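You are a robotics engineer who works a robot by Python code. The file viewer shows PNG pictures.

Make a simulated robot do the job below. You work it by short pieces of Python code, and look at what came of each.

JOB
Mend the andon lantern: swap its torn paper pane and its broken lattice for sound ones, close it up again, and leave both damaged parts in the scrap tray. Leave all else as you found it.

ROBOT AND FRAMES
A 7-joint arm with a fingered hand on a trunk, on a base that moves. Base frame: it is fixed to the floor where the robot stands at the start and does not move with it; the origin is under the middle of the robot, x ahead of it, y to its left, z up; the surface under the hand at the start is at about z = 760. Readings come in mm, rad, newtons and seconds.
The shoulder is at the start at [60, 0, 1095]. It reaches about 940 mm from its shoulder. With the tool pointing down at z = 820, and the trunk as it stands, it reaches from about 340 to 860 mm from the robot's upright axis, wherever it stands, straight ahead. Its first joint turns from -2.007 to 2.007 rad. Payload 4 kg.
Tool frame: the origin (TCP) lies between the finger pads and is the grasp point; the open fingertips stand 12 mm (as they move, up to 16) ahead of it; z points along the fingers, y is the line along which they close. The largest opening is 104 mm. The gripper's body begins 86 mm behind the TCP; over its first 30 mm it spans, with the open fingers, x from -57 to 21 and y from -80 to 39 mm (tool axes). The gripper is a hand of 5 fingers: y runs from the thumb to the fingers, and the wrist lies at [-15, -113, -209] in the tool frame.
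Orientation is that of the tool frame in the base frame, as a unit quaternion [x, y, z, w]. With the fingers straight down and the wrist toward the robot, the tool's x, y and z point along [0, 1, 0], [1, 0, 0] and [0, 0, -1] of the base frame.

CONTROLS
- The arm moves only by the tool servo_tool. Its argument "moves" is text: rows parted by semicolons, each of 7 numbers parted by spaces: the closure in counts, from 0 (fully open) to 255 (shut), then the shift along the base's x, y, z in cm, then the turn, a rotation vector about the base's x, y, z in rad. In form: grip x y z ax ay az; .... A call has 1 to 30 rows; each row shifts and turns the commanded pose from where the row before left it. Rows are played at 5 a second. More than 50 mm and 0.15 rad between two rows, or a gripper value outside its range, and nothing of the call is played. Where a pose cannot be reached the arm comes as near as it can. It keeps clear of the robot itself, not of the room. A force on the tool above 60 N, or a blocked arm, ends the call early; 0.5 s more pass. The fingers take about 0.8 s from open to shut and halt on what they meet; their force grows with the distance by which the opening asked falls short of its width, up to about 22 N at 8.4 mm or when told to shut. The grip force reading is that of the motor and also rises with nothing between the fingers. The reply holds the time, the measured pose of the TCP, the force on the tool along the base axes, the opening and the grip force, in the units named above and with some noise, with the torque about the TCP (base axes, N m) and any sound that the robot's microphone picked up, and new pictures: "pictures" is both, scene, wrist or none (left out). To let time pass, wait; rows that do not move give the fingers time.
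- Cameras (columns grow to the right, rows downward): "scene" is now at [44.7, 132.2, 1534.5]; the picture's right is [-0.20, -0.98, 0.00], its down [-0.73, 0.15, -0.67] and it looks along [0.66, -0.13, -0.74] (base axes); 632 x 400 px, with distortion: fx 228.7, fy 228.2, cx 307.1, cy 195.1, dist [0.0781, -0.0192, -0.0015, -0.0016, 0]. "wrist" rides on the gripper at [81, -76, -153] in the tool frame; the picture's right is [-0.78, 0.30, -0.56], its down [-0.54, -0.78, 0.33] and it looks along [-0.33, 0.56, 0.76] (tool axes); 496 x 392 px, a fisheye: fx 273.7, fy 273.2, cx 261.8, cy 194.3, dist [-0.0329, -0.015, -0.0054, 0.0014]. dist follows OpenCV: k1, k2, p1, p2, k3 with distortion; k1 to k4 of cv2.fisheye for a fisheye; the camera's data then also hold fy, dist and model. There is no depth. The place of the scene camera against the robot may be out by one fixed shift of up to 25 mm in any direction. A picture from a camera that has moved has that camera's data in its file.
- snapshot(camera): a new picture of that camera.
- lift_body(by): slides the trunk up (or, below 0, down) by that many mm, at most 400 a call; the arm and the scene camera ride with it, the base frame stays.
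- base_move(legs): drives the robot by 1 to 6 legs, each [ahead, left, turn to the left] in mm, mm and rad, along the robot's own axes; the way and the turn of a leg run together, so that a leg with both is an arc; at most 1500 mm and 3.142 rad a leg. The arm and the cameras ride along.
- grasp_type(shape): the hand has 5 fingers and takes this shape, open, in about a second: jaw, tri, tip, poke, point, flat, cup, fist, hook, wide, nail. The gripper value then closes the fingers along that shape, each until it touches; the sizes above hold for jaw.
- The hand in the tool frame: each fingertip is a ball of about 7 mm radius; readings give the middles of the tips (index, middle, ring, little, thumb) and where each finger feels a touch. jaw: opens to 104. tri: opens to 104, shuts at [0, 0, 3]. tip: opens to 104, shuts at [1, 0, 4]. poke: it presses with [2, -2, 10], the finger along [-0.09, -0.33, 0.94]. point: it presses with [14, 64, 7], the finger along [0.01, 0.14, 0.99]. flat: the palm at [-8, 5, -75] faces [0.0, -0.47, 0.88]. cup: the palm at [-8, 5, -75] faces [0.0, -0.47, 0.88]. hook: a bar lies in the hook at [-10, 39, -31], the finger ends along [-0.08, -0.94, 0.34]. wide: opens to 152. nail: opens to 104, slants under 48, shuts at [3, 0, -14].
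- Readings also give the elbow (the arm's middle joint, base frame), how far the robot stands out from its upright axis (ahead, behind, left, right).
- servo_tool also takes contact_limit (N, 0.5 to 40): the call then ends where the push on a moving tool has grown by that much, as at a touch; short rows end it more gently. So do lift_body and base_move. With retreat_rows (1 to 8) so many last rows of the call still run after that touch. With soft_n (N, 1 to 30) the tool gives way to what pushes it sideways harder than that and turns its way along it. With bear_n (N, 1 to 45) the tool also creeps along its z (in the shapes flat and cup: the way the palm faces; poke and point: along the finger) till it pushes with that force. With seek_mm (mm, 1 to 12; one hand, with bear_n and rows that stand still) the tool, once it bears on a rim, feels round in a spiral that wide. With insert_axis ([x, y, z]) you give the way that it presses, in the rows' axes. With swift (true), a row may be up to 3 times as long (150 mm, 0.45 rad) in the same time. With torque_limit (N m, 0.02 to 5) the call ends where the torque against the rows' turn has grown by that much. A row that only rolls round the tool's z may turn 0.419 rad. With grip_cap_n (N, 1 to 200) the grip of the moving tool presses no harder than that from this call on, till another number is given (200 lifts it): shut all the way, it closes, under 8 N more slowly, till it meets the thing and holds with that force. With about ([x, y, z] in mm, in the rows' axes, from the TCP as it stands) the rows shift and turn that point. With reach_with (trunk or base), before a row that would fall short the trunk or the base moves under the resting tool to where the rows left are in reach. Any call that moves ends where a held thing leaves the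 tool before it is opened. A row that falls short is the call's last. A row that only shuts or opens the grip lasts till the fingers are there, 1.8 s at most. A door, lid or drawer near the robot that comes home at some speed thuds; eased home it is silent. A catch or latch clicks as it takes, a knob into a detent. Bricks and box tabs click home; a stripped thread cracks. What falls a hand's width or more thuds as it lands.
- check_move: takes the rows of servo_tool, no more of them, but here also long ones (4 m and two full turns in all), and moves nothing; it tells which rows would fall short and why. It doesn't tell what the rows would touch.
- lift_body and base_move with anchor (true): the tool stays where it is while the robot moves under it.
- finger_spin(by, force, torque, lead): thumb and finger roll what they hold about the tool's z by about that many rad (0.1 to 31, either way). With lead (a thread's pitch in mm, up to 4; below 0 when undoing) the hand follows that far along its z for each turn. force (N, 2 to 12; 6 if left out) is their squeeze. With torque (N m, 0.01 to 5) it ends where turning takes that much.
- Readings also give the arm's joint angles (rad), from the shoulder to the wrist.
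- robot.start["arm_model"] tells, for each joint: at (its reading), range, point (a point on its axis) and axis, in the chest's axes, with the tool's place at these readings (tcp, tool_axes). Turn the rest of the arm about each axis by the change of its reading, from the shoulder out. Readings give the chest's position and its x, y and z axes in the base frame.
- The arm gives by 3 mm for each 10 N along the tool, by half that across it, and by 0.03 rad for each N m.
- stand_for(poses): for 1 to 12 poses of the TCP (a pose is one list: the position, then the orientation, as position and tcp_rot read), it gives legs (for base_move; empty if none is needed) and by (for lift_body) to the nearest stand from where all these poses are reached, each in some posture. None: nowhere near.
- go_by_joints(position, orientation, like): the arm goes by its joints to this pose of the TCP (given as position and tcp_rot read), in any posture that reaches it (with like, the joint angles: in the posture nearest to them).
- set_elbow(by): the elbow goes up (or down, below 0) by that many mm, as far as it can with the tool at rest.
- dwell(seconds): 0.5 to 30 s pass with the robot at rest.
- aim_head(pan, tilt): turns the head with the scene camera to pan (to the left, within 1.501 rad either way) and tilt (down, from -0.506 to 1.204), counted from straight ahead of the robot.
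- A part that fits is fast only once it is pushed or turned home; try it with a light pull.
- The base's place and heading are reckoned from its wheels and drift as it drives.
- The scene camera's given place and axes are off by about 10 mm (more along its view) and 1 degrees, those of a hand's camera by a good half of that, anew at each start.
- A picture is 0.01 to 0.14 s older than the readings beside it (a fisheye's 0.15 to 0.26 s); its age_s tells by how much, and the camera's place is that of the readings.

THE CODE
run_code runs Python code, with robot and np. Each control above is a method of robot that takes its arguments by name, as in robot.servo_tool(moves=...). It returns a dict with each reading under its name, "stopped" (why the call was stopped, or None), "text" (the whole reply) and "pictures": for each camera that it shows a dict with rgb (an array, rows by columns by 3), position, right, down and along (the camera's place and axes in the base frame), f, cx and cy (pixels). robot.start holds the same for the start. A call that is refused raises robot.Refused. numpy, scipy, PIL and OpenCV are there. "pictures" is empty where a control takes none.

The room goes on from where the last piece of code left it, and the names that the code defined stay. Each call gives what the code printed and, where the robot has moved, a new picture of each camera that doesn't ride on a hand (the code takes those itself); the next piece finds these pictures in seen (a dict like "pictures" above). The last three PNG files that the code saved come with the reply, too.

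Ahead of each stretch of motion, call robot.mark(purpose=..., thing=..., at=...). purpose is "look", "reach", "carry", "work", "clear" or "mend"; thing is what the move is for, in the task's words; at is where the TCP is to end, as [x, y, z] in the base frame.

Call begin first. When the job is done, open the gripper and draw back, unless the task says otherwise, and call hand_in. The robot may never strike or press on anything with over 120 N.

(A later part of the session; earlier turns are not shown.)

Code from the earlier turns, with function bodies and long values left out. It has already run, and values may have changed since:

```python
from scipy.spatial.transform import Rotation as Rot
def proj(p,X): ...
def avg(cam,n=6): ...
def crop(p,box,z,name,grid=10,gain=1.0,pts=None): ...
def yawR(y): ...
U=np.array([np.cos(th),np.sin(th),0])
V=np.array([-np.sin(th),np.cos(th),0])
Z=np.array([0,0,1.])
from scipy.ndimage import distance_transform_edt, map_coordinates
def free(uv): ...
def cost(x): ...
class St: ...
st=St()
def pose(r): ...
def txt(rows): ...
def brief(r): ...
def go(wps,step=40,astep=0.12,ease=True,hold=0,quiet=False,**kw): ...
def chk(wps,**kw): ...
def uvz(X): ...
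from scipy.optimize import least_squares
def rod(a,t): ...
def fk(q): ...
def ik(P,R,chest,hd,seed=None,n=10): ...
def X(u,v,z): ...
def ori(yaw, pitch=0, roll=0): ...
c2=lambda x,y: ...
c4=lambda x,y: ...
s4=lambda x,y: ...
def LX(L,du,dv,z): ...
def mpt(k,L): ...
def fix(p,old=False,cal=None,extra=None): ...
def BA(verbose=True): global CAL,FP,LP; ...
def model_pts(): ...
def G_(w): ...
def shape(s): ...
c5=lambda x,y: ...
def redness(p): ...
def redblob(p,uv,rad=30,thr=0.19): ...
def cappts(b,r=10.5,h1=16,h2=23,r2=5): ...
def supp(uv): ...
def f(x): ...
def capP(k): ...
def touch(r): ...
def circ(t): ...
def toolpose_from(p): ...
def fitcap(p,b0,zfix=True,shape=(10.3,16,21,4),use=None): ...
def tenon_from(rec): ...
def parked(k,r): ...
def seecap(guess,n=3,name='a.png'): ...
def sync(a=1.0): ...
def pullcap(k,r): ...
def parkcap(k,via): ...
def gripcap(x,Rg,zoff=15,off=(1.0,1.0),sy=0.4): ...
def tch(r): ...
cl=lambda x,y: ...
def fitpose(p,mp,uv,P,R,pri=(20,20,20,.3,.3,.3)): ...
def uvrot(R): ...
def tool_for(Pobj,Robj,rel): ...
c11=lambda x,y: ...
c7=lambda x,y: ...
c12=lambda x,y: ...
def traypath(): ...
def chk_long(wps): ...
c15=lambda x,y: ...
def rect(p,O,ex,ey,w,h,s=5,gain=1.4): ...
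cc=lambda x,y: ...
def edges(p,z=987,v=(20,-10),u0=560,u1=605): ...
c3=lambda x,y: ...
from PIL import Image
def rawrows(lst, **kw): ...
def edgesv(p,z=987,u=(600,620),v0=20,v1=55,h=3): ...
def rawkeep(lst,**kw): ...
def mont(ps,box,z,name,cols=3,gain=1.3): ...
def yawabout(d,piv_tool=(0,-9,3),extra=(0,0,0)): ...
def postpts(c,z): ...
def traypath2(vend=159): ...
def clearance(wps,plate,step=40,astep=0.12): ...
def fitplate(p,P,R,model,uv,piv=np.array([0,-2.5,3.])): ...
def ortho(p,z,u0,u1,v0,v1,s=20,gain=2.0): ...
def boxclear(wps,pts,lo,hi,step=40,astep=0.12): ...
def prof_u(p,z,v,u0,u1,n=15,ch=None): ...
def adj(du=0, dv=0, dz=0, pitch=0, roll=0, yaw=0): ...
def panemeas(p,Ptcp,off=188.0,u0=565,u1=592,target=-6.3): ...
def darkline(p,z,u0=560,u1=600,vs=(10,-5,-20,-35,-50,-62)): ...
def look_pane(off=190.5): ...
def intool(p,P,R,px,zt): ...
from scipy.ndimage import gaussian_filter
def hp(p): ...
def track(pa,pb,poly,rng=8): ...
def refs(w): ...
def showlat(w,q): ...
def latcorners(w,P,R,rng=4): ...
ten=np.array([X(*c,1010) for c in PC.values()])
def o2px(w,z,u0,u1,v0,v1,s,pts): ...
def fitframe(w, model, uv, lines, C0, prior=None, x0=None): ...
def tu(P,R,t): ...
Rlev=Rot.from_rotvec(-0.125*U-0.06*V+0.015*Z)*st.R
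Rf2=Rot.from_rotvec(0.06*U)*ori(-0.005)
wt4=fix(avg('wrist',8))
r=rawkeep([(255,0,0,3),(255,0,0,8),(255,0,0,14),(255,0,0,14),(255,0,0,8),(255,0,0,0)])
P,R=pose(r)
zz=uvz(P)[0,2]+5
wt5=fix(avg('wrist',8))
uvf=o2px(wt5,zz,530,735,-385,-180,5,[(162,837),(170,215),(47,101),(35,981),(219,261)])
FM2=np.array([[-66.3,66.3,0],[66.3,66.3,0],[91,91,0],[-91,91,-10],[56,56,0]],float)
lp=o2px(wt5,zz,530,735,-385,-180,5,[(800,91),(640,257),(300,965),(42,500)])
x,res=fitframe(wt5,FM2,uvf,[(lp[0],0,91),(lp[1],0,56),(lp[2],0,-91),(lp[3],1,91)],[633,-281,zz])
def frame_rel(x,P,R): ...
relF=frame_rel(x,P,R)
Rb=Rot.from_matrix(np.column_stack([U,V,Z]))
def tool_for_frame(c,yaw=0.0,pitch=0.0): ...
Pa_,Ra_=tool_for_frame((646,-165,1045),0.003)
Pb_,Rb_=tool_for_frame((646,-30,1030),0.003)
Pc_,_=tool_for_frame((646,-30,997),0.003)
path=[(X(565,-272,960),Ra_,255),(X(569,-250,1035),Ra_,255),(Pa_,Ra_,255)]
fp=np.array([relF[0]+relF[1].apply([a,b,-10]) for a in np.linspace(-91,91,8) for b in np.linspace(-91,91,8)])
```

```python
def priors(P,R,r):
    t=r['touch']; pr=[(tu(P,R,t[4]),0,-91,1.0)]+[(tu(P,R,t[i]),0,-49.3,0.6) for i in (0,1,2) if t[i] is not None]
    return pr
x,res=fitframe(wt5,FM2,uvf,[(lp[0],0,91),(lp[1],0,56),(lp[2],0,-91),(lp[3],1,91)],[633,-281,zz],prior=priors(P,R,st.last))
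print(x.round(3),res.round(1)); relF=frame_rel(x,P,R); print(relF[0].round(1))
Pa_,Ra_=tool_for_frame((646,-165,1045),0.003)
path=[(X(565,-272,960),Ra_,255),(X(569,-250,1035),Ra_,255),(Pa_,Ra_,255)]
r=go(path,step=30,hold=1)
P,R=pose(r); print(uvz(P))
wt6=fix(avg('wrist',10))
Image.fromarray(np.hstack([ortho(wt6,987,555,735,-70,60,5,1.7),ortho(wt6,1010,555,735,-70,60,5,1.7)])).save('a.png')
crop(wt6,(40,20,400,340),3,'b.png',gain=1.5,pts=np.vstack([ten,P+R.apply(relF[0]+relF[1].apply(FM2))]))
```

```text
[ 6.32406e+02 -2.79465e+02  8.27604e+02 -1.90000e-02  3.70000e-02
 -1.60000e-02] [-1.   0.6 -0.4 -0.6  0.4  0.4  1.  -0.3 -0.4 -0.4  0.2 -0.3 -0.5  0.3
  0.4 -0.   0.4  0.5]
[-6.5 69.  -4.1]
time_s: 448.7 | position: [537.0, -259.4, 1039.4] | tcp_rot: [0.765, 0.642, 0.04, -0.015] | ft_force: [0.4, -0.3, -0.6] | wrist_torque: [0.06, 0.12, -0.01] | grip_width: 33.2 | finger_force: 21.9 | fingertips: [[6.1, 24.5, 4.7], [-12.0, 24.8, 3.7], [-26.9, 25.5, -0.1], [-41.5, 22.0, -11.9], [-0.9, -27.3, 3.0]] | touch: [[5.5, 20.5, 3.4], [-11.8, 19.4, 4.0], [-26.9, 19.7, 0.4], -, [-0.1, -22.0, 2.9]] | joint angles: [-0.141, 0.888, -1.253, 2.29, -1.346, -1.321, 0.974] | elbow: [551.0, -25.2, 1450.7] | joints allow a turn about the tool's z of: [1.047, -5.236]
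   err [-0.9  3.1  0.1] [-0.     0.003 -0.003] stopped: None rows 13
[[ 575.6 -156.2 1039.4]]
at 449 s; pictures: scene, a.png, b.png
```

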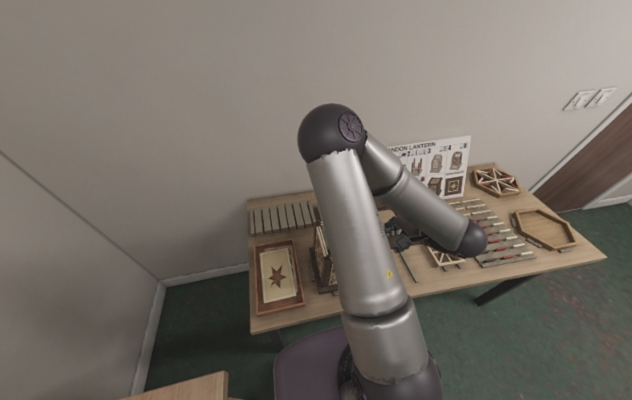

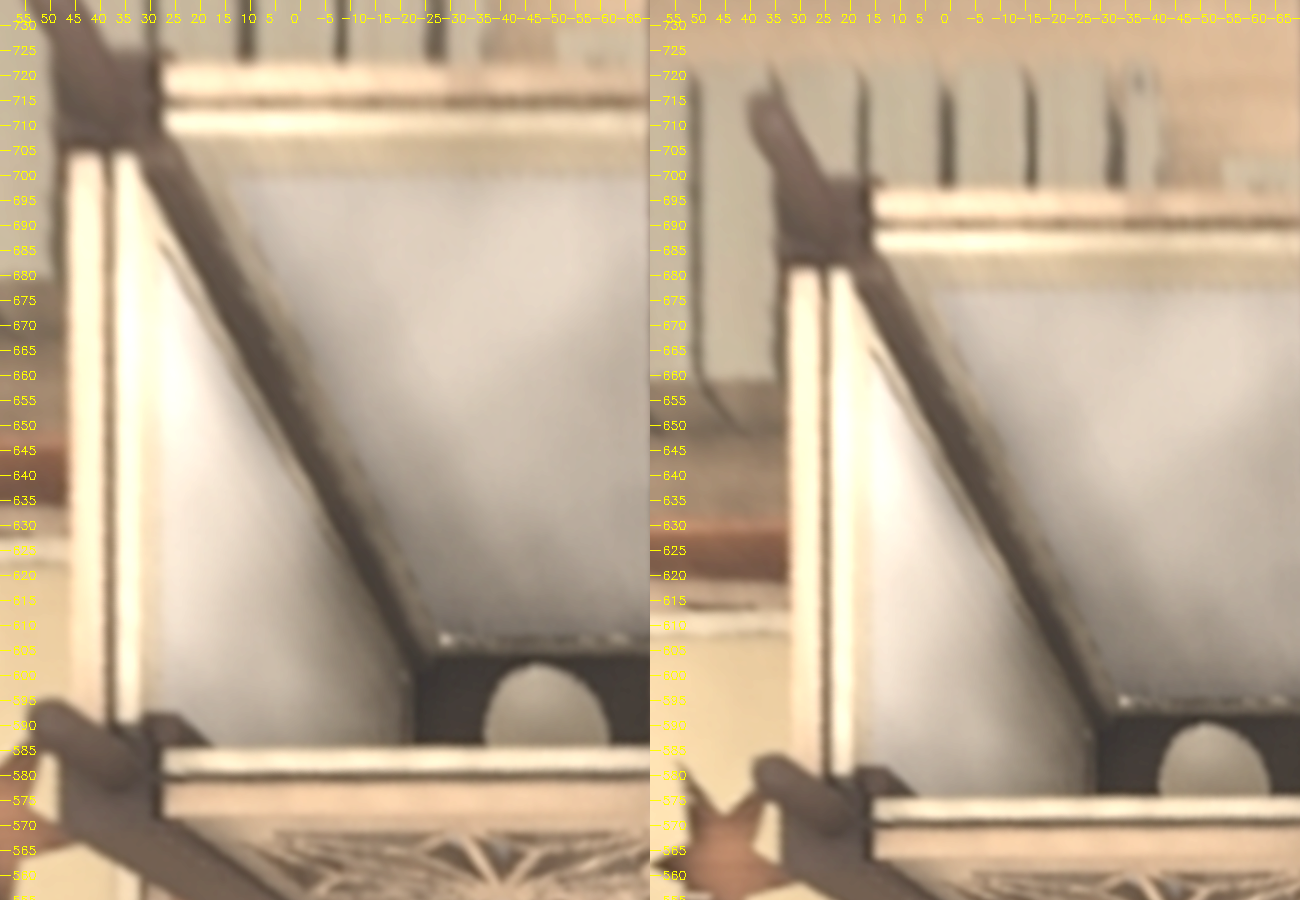

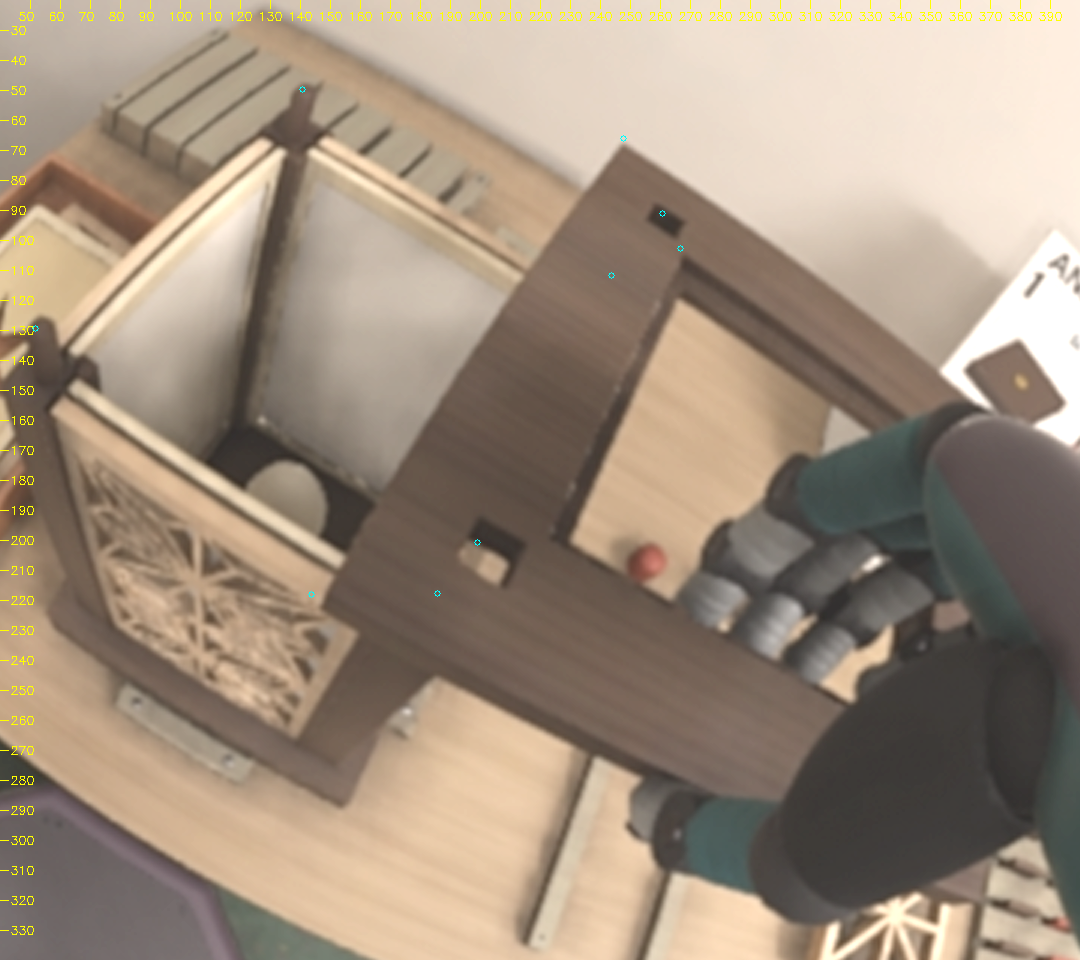

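```python
zz=uvz(P)[0,2]+4.5
Image.fromarray(ortho(wt6,zz,545,745,-265,-60,5,1.6)).save('b.png')
```

```text
at 449 s; pictures: b.png
```

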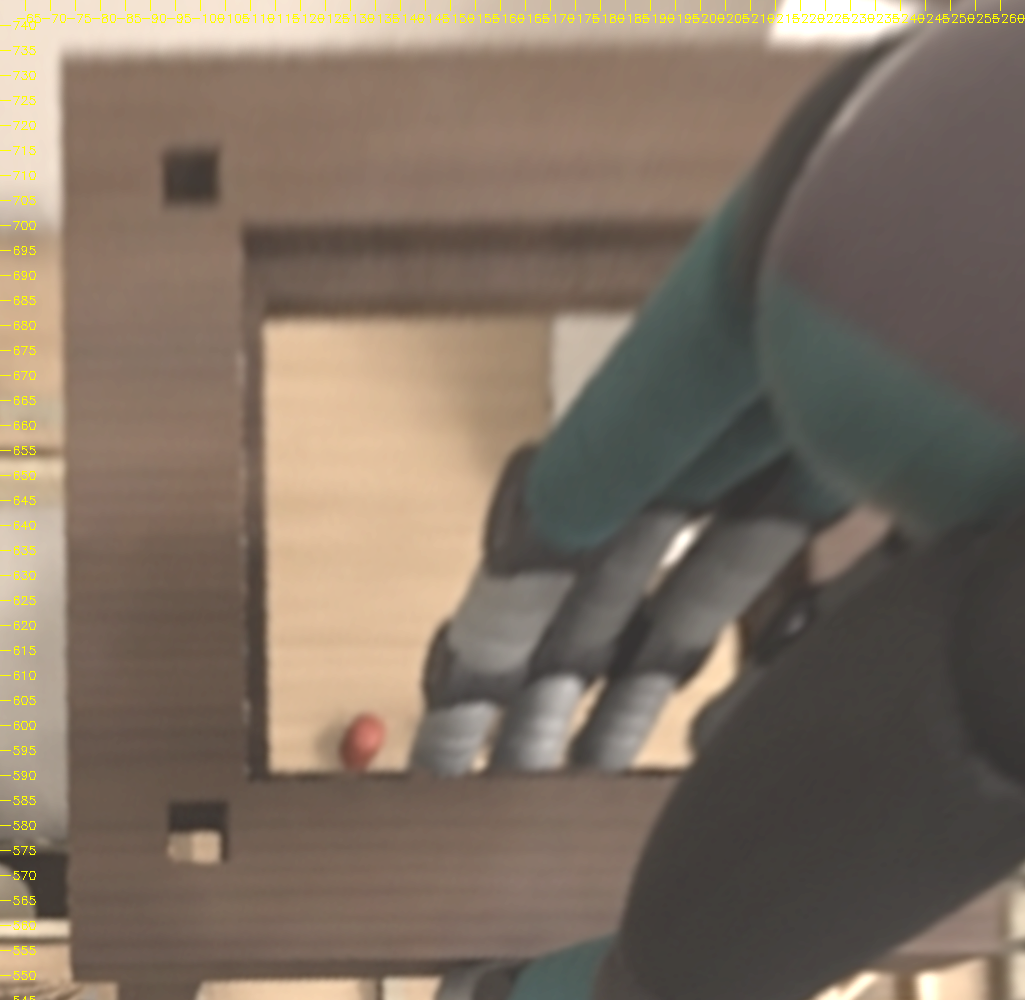

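```python
HS=66.3;HH=5.75
def seg(a,b,n): return [(np.array(a)+(np.array(b)-np.array(a))*t, (np.array(b)-np.array(a))/np.linalg.norm(np.array(b)-np.array(a))) for t in np.linspace(0.15,0.85,n)]
FE=[]
for cu in (-HS,HS):
    c=[[cu-HH,HS-HH,0],[cu-HH,HS+HH,0],[cu+HH,HS+HH,0],[cu+HH,HS-HH,0]]
    for i in range(4): FE+=seg(c[i],c[(i+1)%4],3)
FE+=seg([91,91,0],[91,-65,0],10)+seg([-91,91,0],[91,91,0],10)+seg([56,56,0],[56,-35,0],8)+seg([-56,56,0],[-56,22,0],4)+seg([-56,-20,0],[-56,-35,0],2)
def edgefit(w,x0,E,prior=None,rng=3.0,iters=4):
    g=gaussian_filter(np.log(w['rgb'].astype(float).mean(2)+15),0.6); x=np.array(x0,float)
    pts=np.array([e[0] for e in E],float); dirs=np.array([e[1] for e in E],float)
    def pj(x,p): q=Rot.from_rotvec(x[3:]).apply(p)+x[:3]; return proj(w,q[:,:1]*U+q[:,1:2]*V+q[:,2:]*Z)
    for it in range(iters):
        a=pj(x,pts); t=pj(x,pts+dirs)-a; t/=np.linalg.norm(t,axis=1)[:,None]; n=np.c_[-t[:,1],t[:,0]]
        s=np.arange(-rng,rng+.01,0.1); tgt=[];wt=[]
        for i in range(len(pts)):
            pr=sum(map_coordinates(g,[a[i,1]+s*n[i,1]+k*t[i,1],a[i,0]+s*n[i,0]+k*t[i,0]],order=3) for k in (-1,0,1))
            d=np.abs(np.gradient(pr))*np.exp(-(s/(rng*1.2))**2); k=d.argmax(); tgt.append(a[i]+s[k]*n[i]); wt.append(min(1,d[k]/0.02))
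        tgt=np.array(tgt); wt=np.array(wt)
        def f(x):
            res=list(((pj(x,pts)-tgt)*n).sum(1)*wt); Rm=Rot.from_rotvec(x[3:])
            for pt,ax,val,w_ in (prior or []): res.append((Rm.inv().apply(pt-x[:3])[ax]-val)*w_)
            return np.array(res)
        o=least_squares(f,x,loss='soft_l1',f_scale=0.4); x=o.x; rng=max(1.5,rng*0.7)
    return x,np.sqrt(np.mean(o.fun**2))
uvf=o2px(wt6,zz,545,745,-265,-60,5,[(198,831.5),(191,176),(62,56),(73,981),(243,226)])
lp=o2px(wt6,zz,545,745,-265,-60,5,[(790,46),(680,219),(350,962),(66,500)])
x,res=fitframe(wt6,FM2,uvf,[(lp[0],0,91),(lp[1],0,56),(lp[2],0,-91),(lp[3],1,91)],[645,-165,zz],prior=priors(P,R,st.last)); print(x.round(3),res.round(1))
x,e=edgefit(wt6,x,FE,prior=priors(P,R,st.last)); print(x.round(3),e)
relF=frame_rel(x,P,R); print(relF[0].round(1))
def holes(x): return (Rot.from_rotvec(x[3:]).apply([[-HS,HS,-10],[HS,HS,-10],[-HS,-HS,-10],[HS,-HS,-10]])+x[:3]).round(1)
print(holes(x))
Pb_,Rb_=tool_for_frame((646.3,-30.6,1028),0.005); print(uvz(Pb_))
```

```text
[ 6.443280e+02 -1.646700e+02  1.044521e+03 -1.000000e-03  8.000000e-03
  1.000000e-02] [-1.   0.6 -0.4 -0.4  0.4  0.   0.9 -0.3 -0.4 -0.4 -0.1  0.3 -1.1  0.6
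  0.5  0.8  0.1  0.2]
[ 6.447030e+02 -1.643310e+02  1.045605e+03 -1.100000e-02  2.000000e-02
  1.000000e-02] 0.36757779754723563
[-8.4 69.2 -4.9]
[[ 577.6  -98.8 1036.2]
 [ 710.1  -97.5 1033.5]
 [ 578.9 -231.4 1037.7]
 [ 711.4 -230.1 1035. ]]
[[ 577.3  -22.1 1020.5]]
at 449 s; pictures: none, as the robot has not moved
```

```python
r=go([(Pb_+X(0,-25,12),Rb_,255),(Pb_,Rb_,255)],step=22,hold=2)
P,R=pose(r); print(uvz(P))
wt7=fix(avg('wrist',10))
def frame_now(w,P,R):
    c=P+R.apply(relF[0]); x0=np.r_[c@U,c@V,c[2],(Rb.inv()*R*relF[1]).as_rotvec()]
    x,e=edgefit(w,x0,FE,prior=priors(P,R,st.last),rng=4); print(x.round(3),round(e,2)); print(holes(x).tolist()); return x
x=frame_now(wt7,P,R)
tips4=np.array([X(579.7,35.4,1010),X(712.4,36.1,1010),X(580.2,-97.2,1010),X(712.8,-96.5,1010)])
crop(wt7,(120,60,380,340),3.6,'a.png',gain=1.8,pts=tips4)
Image.fromarray(ortho(wt7,1010,555,605,10,60,16,2.2)).save('b.png')
```

```text
time_s: 451.9 | position: [561.2, -127.9, 1016.8] | tcp_rot: [0.768, 0.639, 0.05, -0.012] | ft_force: [1.1, -0.1, -1.4] | mean force: [0.03, 0.05, -1.59] | wrist_torque: [0.05, 0.12, -0.02] | grip_width: 33.3 | finger_force: 21.9 | fingertips: [[6.1, 24.5, 4.7], [-10.9, 25.1, 4.1], [-28.8, 24.6, -0.1], [-41.5, 22.0, -11.9], [-0.9, -27.3, 3.0]] | touch: [[6.3, 19.4, 4.3], [-10.4, 19.9, 3.8], [-29.4, 19.6, -0.4], -, [-0.7, -22.5, 3.0]] | joint angles: [-0.618, 0.826, -1.201, 2.567, -1.019, -1.126, 0.988] | elbow: [510.5, 90.8, 1469.1] | joints allow a turn about the tool's z of: [4.538, -5.585]
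   err [-2.2 -0.  -3.7] [ 0.001  0.003 -0.004] stopped: None rows 10
[[ 575.2  -22.5 1016.8]]
[ 6.440290e+02 -2.790200e+01  1.028211e+03  5.000000e-03  1.800000e-02
  1.000000e-03] 0.3
[[577.5, 38.4, 1019.7], [710.1, 38.5, 1017.3], [577.6, -94.2, 1019.1], [710.2, -94.1, 1016.7]]
at 452 s; pictures: scene, a.png, b.png
```

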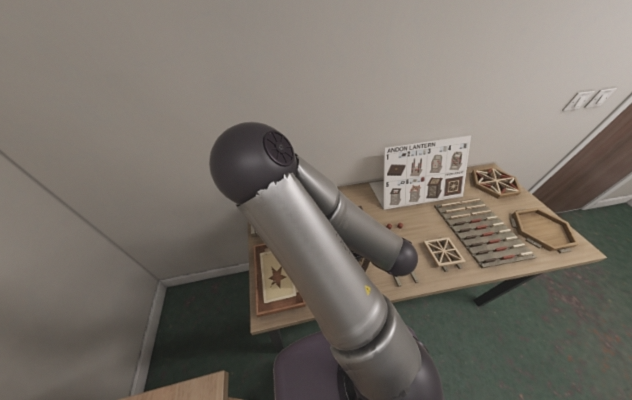

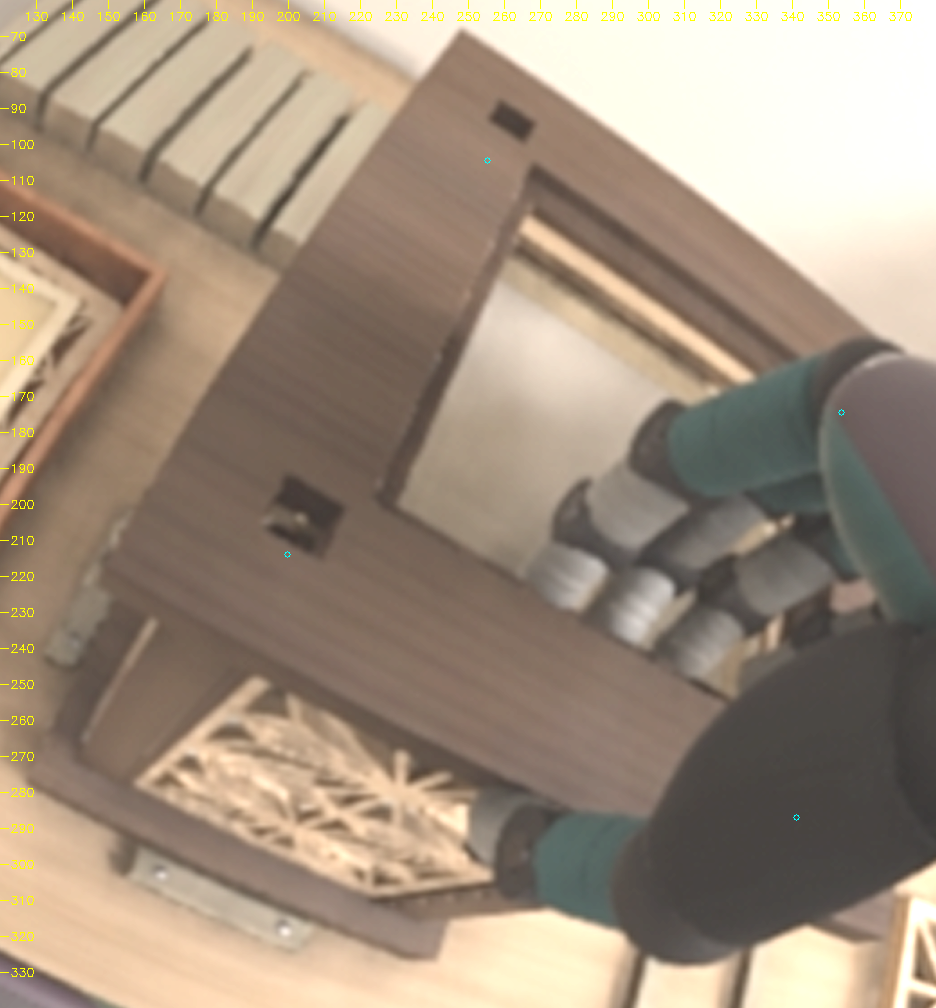

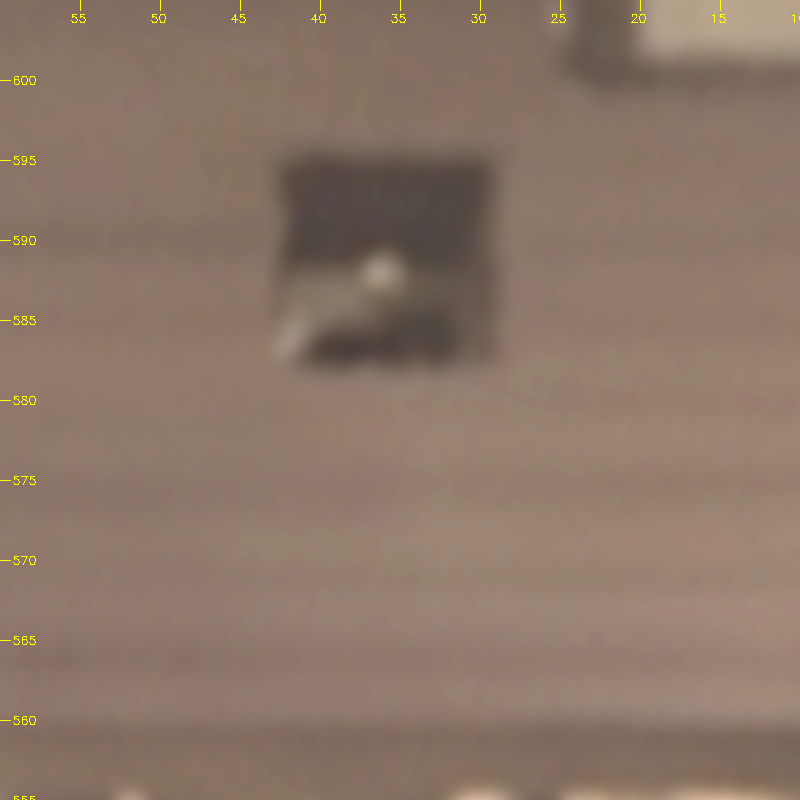

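```python
import inspect
w=fix(avg('wrist',4)); s=fix(avg('scene',4))
from PIL import Image
Image.fromarray(np.clip(w['rgb'],0,255).astype(np.uint8)).resize((992,784),Image.LANCZOS).save('w.png')
Image.fromarray(np.clip(s['rgb'],0,255).astype(np.uint8)).resize((1264,800),Image.LANCZOS).save('s.png')
```

```text
at 452 s; pictures: w.png, s.png
```

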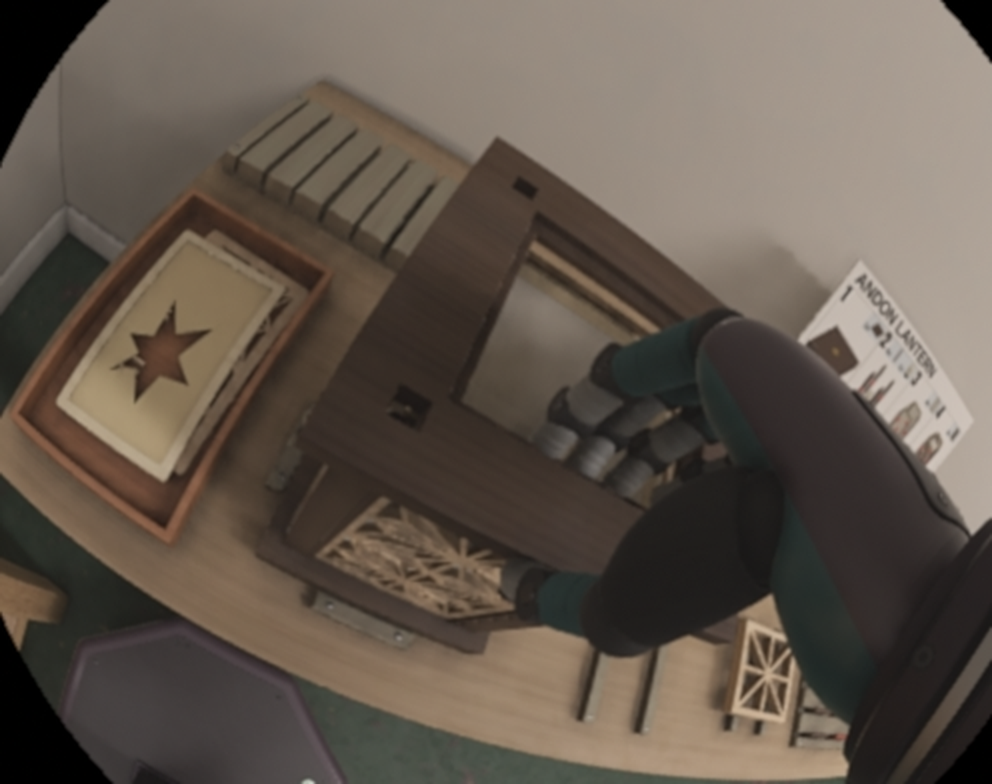

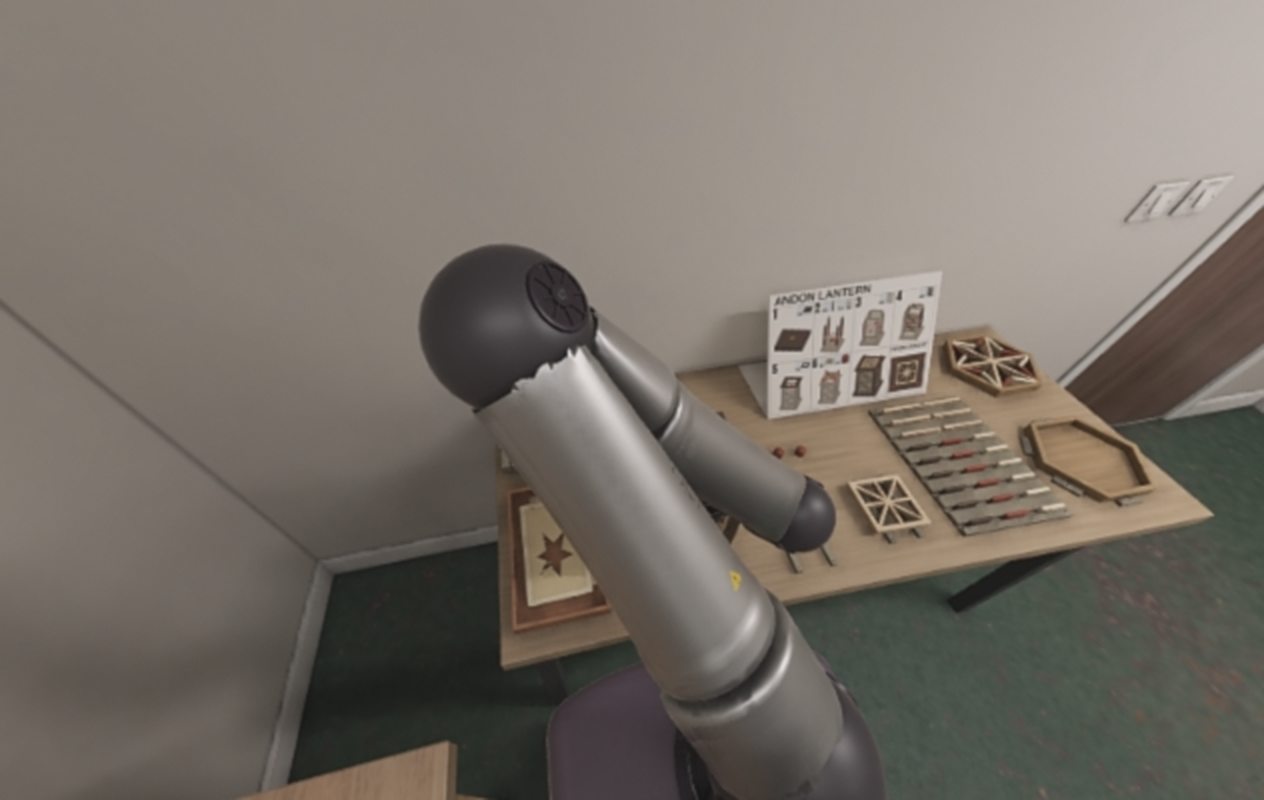

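```python
robot.mark(purpose='carry',thing='top frame onto the posts',at=X(578,-25,994).round(0).tolist())
r=go([adj(du=2.2,dv=-2.7,dz=-5,pitch=0.015,yaw=0.004)],step=3,contact_limit=3,hold=1)
P,R=pose(r); print(uvz(P))
w=fix(avg('wrist',4))
x=frame_now(w,P,R)
Image.fromarray(ortho(w,1010,560,600,15,55,s=20,gain=2.5)).save('o.png')
Image.fromarray(ortho(w,1010,692,732,15,55,s=20,gain=2.5)).save('o2.png')
```

```text
time_s: 453.1 | position: [562.8, -131.5, 1014.3] | tcp_rot: [0.767, 0.639, 0.056, -0.006] | ft_force: [0.9, 0.5, -1.7] | wrist_torque: [0.07, 0.07, 0.0] | grip_width: 33.3 | finger_force: 22.0 | fingertips: [[6.1, 24.5, 4.7], [-10.9, 25.1, 4.1], [-28.8, 24.6, -0.1], [-41.5, 22.0, -11.9], [-0.3, -26.5, 3.6]] | touch: [[6.4, 20.0, 3.4], [-10.7, 19.5, 3.2], [-28.7, 20.5, -0.3], -, [-0.9, -21.6, 3.2]] | joint angles: [-0.576, 0.85, -1.166, 2.56, -0.986, -1.161, 0.96] | elbow: [521.0, 83.4, 1461.5] | joints allow a turn about the tool's z of: [4.538, -5.585]
   err [-2.3 -0.6 -1.2] [ 0.003  0.001 -0.008] stopped: None rows 5
[[ 577.4  -25.7 1014.3]]
[ 6.463460e+02 -3.300000e+01  1.023601e+03  1.800000e-02 -8.000000e-03
  4.000000e-03] 0.36
[[579.9, 33.2, 1014.3], [712.5, 33.7, 1015.3], [580.4, -99.3, 1011.9], [713.0, -98.9, 1012.9]]
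at 453 s; pictures: scene, o.png, o2.png
```

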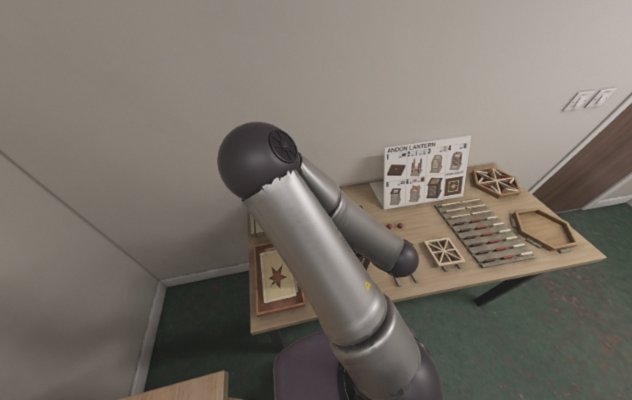

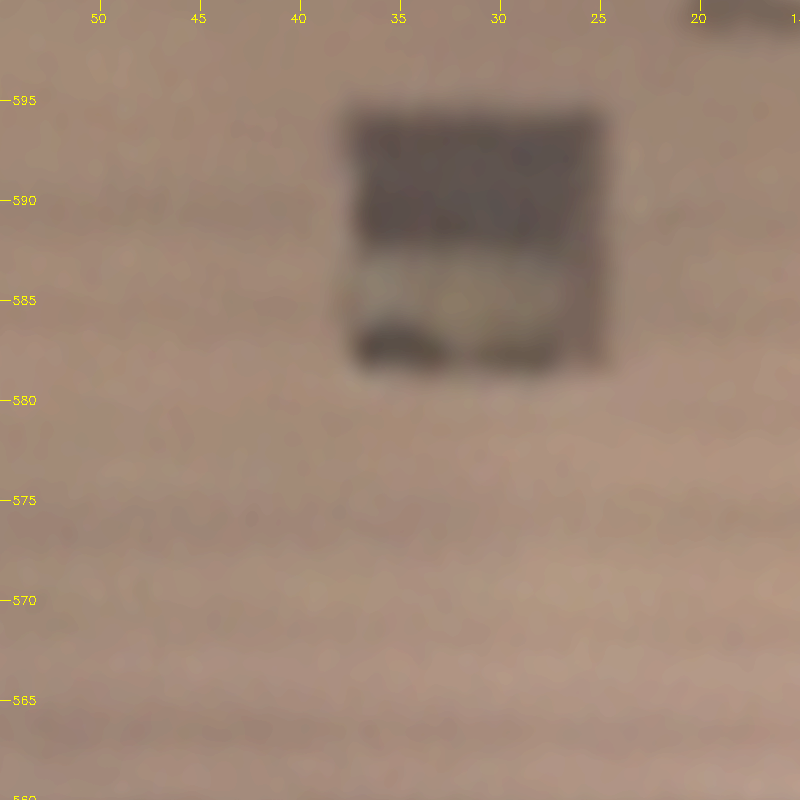

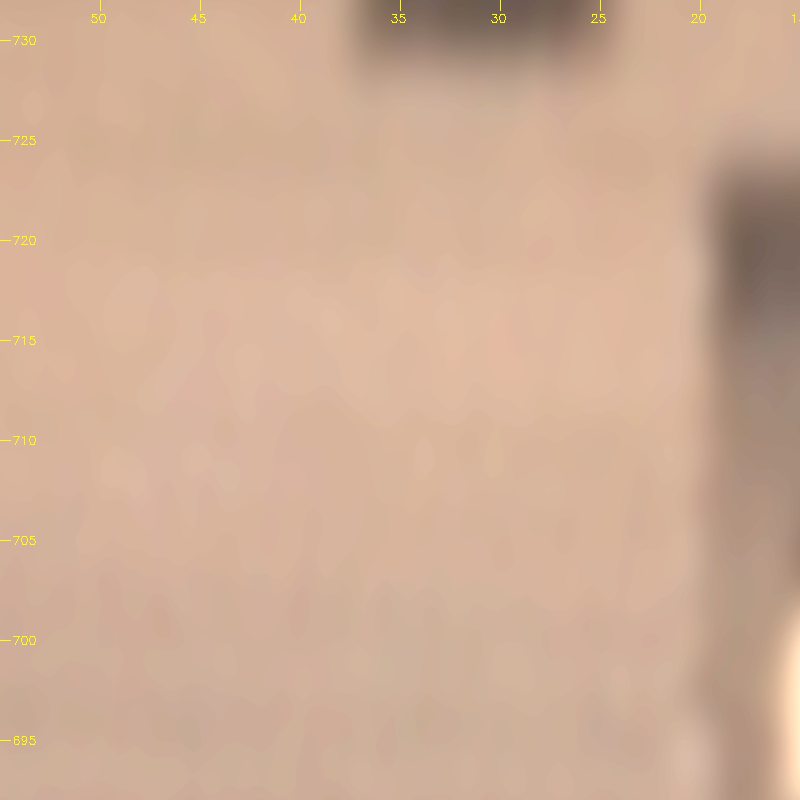

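```python
a=adj(dv=1.9,dz=-0.5); b=(a[0]-6*Z,a[1],a[2])
r=go([a,b],step=2,contact_limit=3,hold=2)
P,R=pose(r); print(uvz(P))
w=fix(avg('wrist',4))
x=frame_now(w,P,R)
Image.fromarray(ortho(w,1010,560,600,15,55,s=20,gain=2.5)).save('o.png')
crop(w,(120,50,400,330),3.5,'w.png',grid=20,gain=1.6)
```

```text
time_s: 454.6 | position: [564.6, -129.7, 1008.1] | tcp_rot: [0.767, 0.639, 0.056, -0.006] | ft_force: [0.1, 0.8, -2.0] | mean force: [0.23, 0.08, -1.75] | wrist_torque: [0.04, 0.09, 0.03] | grip_width: 33.3 | finger_force: 21.9 | fingertips: [[6.1, 24.5, 4.7], [-10.9, 25.1, 4.1], [-28.8, 24.6, -0.1], [-41.5, 22.0, -11.9], [-0.3, -26.5, 3.6]] | touch: [[5.9, 19.5, 3.5], [-11.3, 20.1, 3.1], [-28.8, 20.1, 0.4], -, [-0.3, -21.4, 2.8]] | joint angles: [-0.567, 0.873, -1.134, 2.56, -0.951, -1.169, 0.948] | elbow: [526.9, 87.7, 1459.1] | joints allow a turn about the tool's z of: [4.538, -5.585]
   err [-0.8 -0.6 -0.9] [ 0.003  0.001 -0.008] stopped: None rows 7
[[ 578.8  -23.6 1008.1]]
[ 6.477920e+02 -3.017200e+01  1.015166e+03  1.300000e-02 -1.000000e-02
  2.000000e-03] 0.36
[[581.4, 36.1, 1005.4], [714.0, 36.4, 1006.7], [581.8, -96.5, 1003.6], [714.3, -96.2, 1004.9]]
at 455 s; pictures: scene, o.png, w.png
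```

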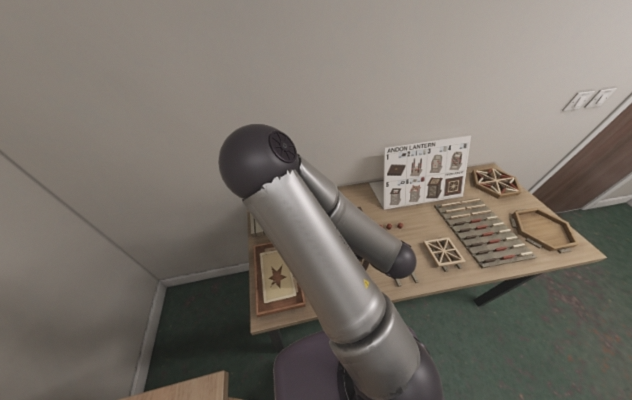

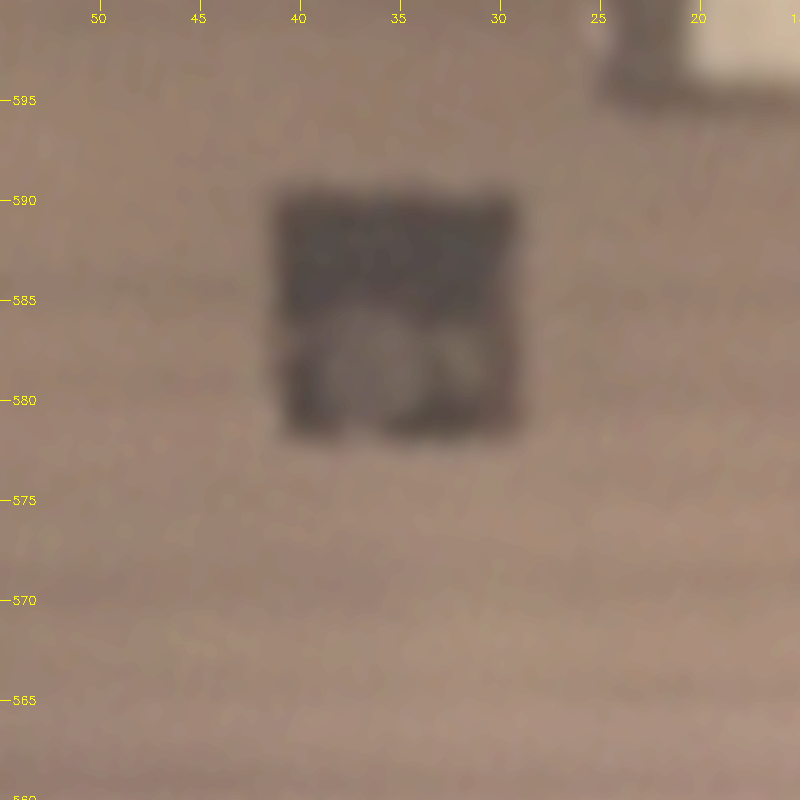

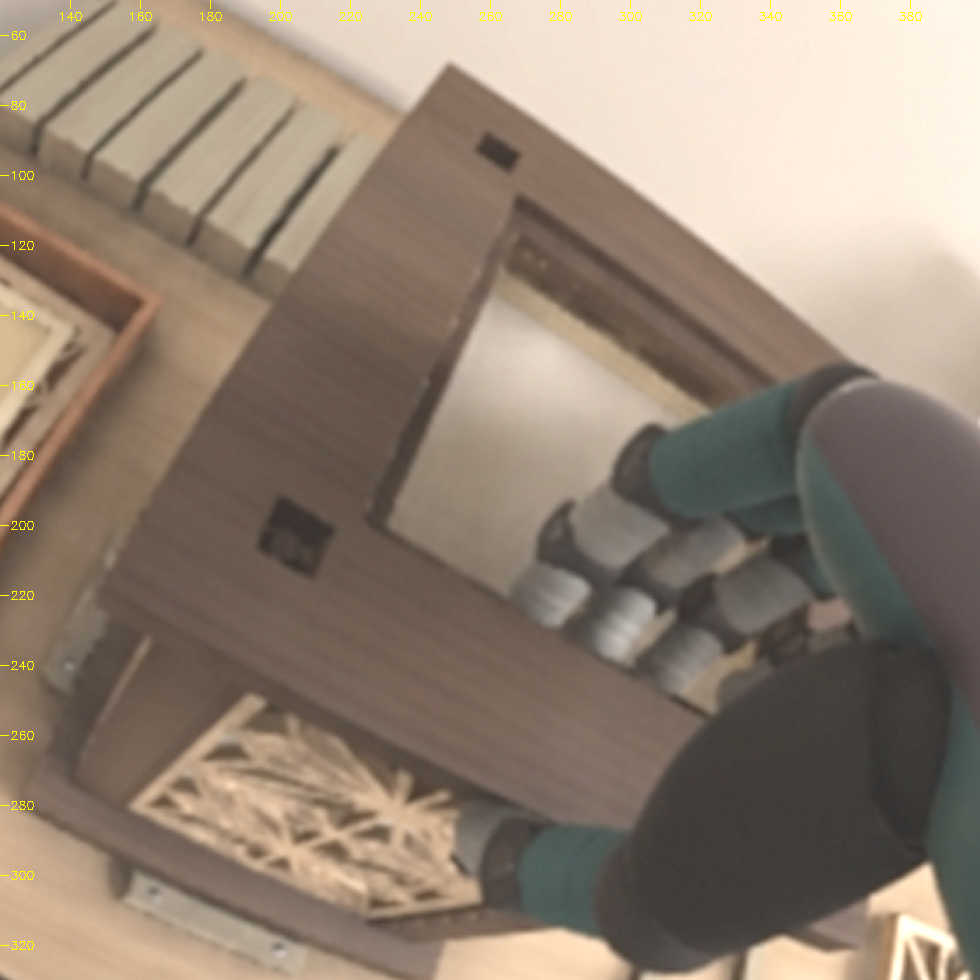

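```python
r=go([adj(du=-1.0,dz=-18)],step=2.5,contact_limit=3,hold=2)
P,R=pose(r); print(uvz(P))
w=fix(avg('wrist',4))
x=frame_now(w,P,R)
crop(w,(120,50,400,330),3.5,'w.png',grid=20,gain=1.6)
```

```text
time_s: 457.0 | position: [565.0, -128.2, 993.9] | tcp_rot: [0.767, 0.639, 0.056, -0.006] | ft_force: [0.3, 0.2, -0.4] | wrist_torque: [0.02, 0.16, 0.05] | grip_width: 33.9 | finger_force: 22.3 | fingertips: [[5.8, 22.8, 4.4], [-11.1, 24.1, 4.1], [-28.3, 25.7, -0.5], [-41.5, 22.0, -11.9], [-0.6, -27.3, 3.1]] | touch: [[5.5, 19.9, 4.4], [-11.0, 20.1, 2.3], [-28.2, 20.0, 0.3], -, [-1.1, -22.2, 3.1]] | joint angles: [-0.529, 0.923, -1.07, 2.555, -0.887, -1.199, 0.911] | elbow: [540.7, 78.2, 1443.4] | joints allow a turn about the tool's z of: [4.538, -5.585] | stopped in row 9: the force on the tool changed by as much as was asked; the commanded pose now lies on the row's line, as far along as the tool got
   err [0.5 0.7 2.9] [ 0.003  0.001 -0.008] stopped: stopped in row 9: the force on the tool changed by as much as was asked; the commanded pose now lies on the row's line, as far along as the tool got rows 11
[[578.9 -22.1 993.9]]
[ 6.478100e+02 -2.982200e+01  1.001652e+03 -1.000000e-03 -7.000000e-03
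  4.000000e-03] 0.37
[[581.3, 36.2, 991.2], [713.9, 36.8, 992.0], [581.9, -96.4, 991.3], [714.5, -95.8, 992.1]]
at 457 s; pictures: scene, w.png
```

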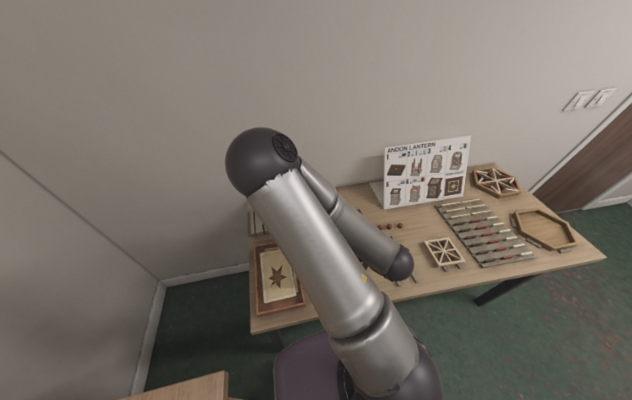

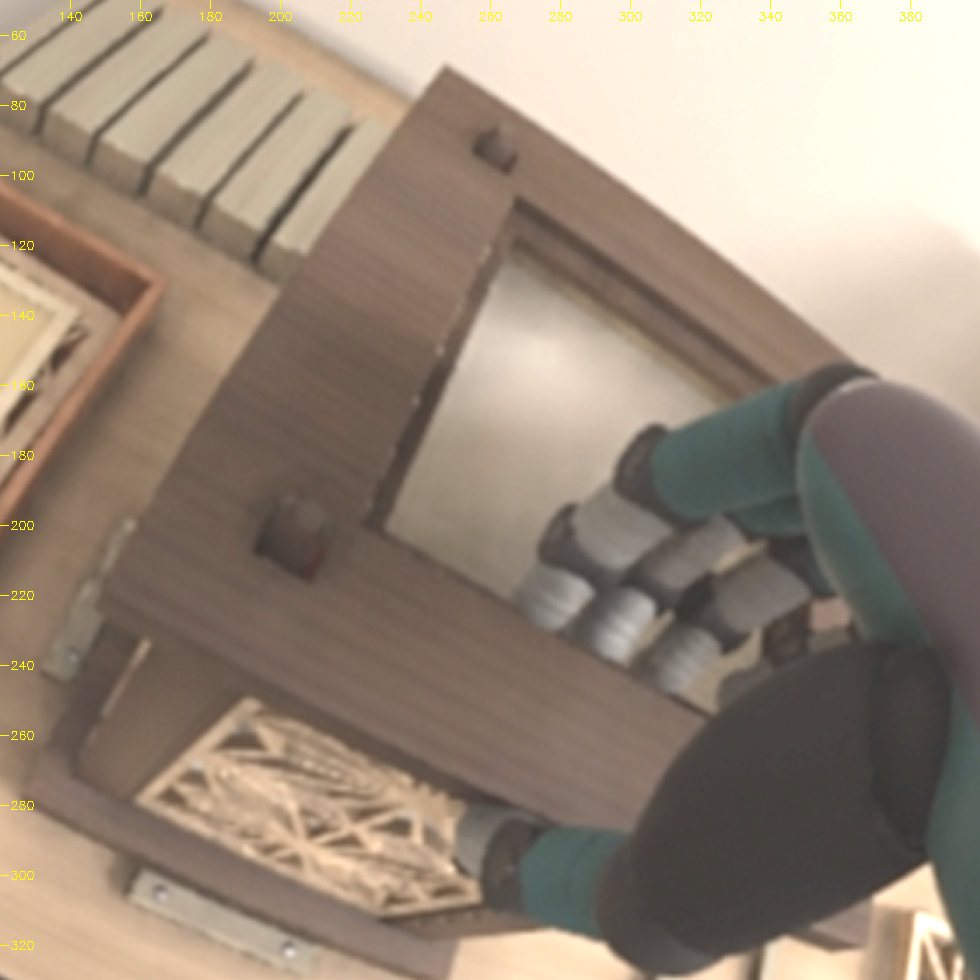

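```python
robot.mark(purpose='clear',thing='top frame',at=X(575,-24,1045).round(0).tolist())
g=G_(54)
r=go([(None,None,g)],hold=2)
w0=fix(avg('wrist',3)); P,R=pose(r); x=frame_now(w0,P,R)
r=go([(st.P+50*Z,None,None)],step=15,contact_limit=None) if False else go([(st.P+50*Z,None,None)],step=15)
P,R=pose(r); print(uvz(P))
w=fix(avg('wrist',4))
x2,e=edgefit(w,x,FE,rng=4); print(x2.round(3),e, holes(x2).tolist())
crop(w,(120,50,400,330),3.5,'w.png',grid=20,gain=1.6)
```

```text
time_s: 458.3 | position: [565.2, -128.2, 993.7] | tcp_rot: [0.768, 0.638, 0.057, -0.005] | ft_force: [0.3, 0.4, 0.0] | mean force: [0.08, -0.07, 0.07] | wrist_torque: [-0.01, 0.04, 0.0] | grip_width: 54.0 | finger_force: 0.0 | fingertips: [[6.5, 34.1, 3.5], [-10.7, 34.1, 3.8], [-28.1, 35.4, 1.0], [-43.6, 35.8, -12.2], [0.1, -34.9, 3.1]] | joint angles: [-0.525, 0.927, -1.066, 2.555, -0.88, -1.204, 0.908] | elbow: [540.2, 79.4, 1441.7] | joints allow a turn about the tool's z of: [4.538, -5.585]
   err [ 0.2  0.  -0.2] [-0.    -0.003 -0.003] stopped: None rows 3
Traceback (most recent call last):
  File "code186", line 5, in <module>
    w0=fix(avg('wrist',3)); P,R=pose(r); x=frame_now(w0,P,R)
                                           ~~~~~~~~~^^^^^^^^
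  File "code181", line 7, in frame_now
    x,e=edgefit(w,x0,FE,prior=priors(P,R,st.last),rng=4); print(x.round(3),round(e,2)); print(holes(x).tolist()); return x
                              ~~~~~~^^^^^^^^^^^^^
  File "code178", line 3, in priors
    t=r['touch']; pr=[(tu(P,R,t[4]),0,-91,1.0)]+[(tu(P,R,t[i]),0,-49.3,0.6) for i in (0,1,2) if t[i] is not None]
      ~^^^^^^^^^
KeyError: 'touch'
at 458 s; pictures: scene
```

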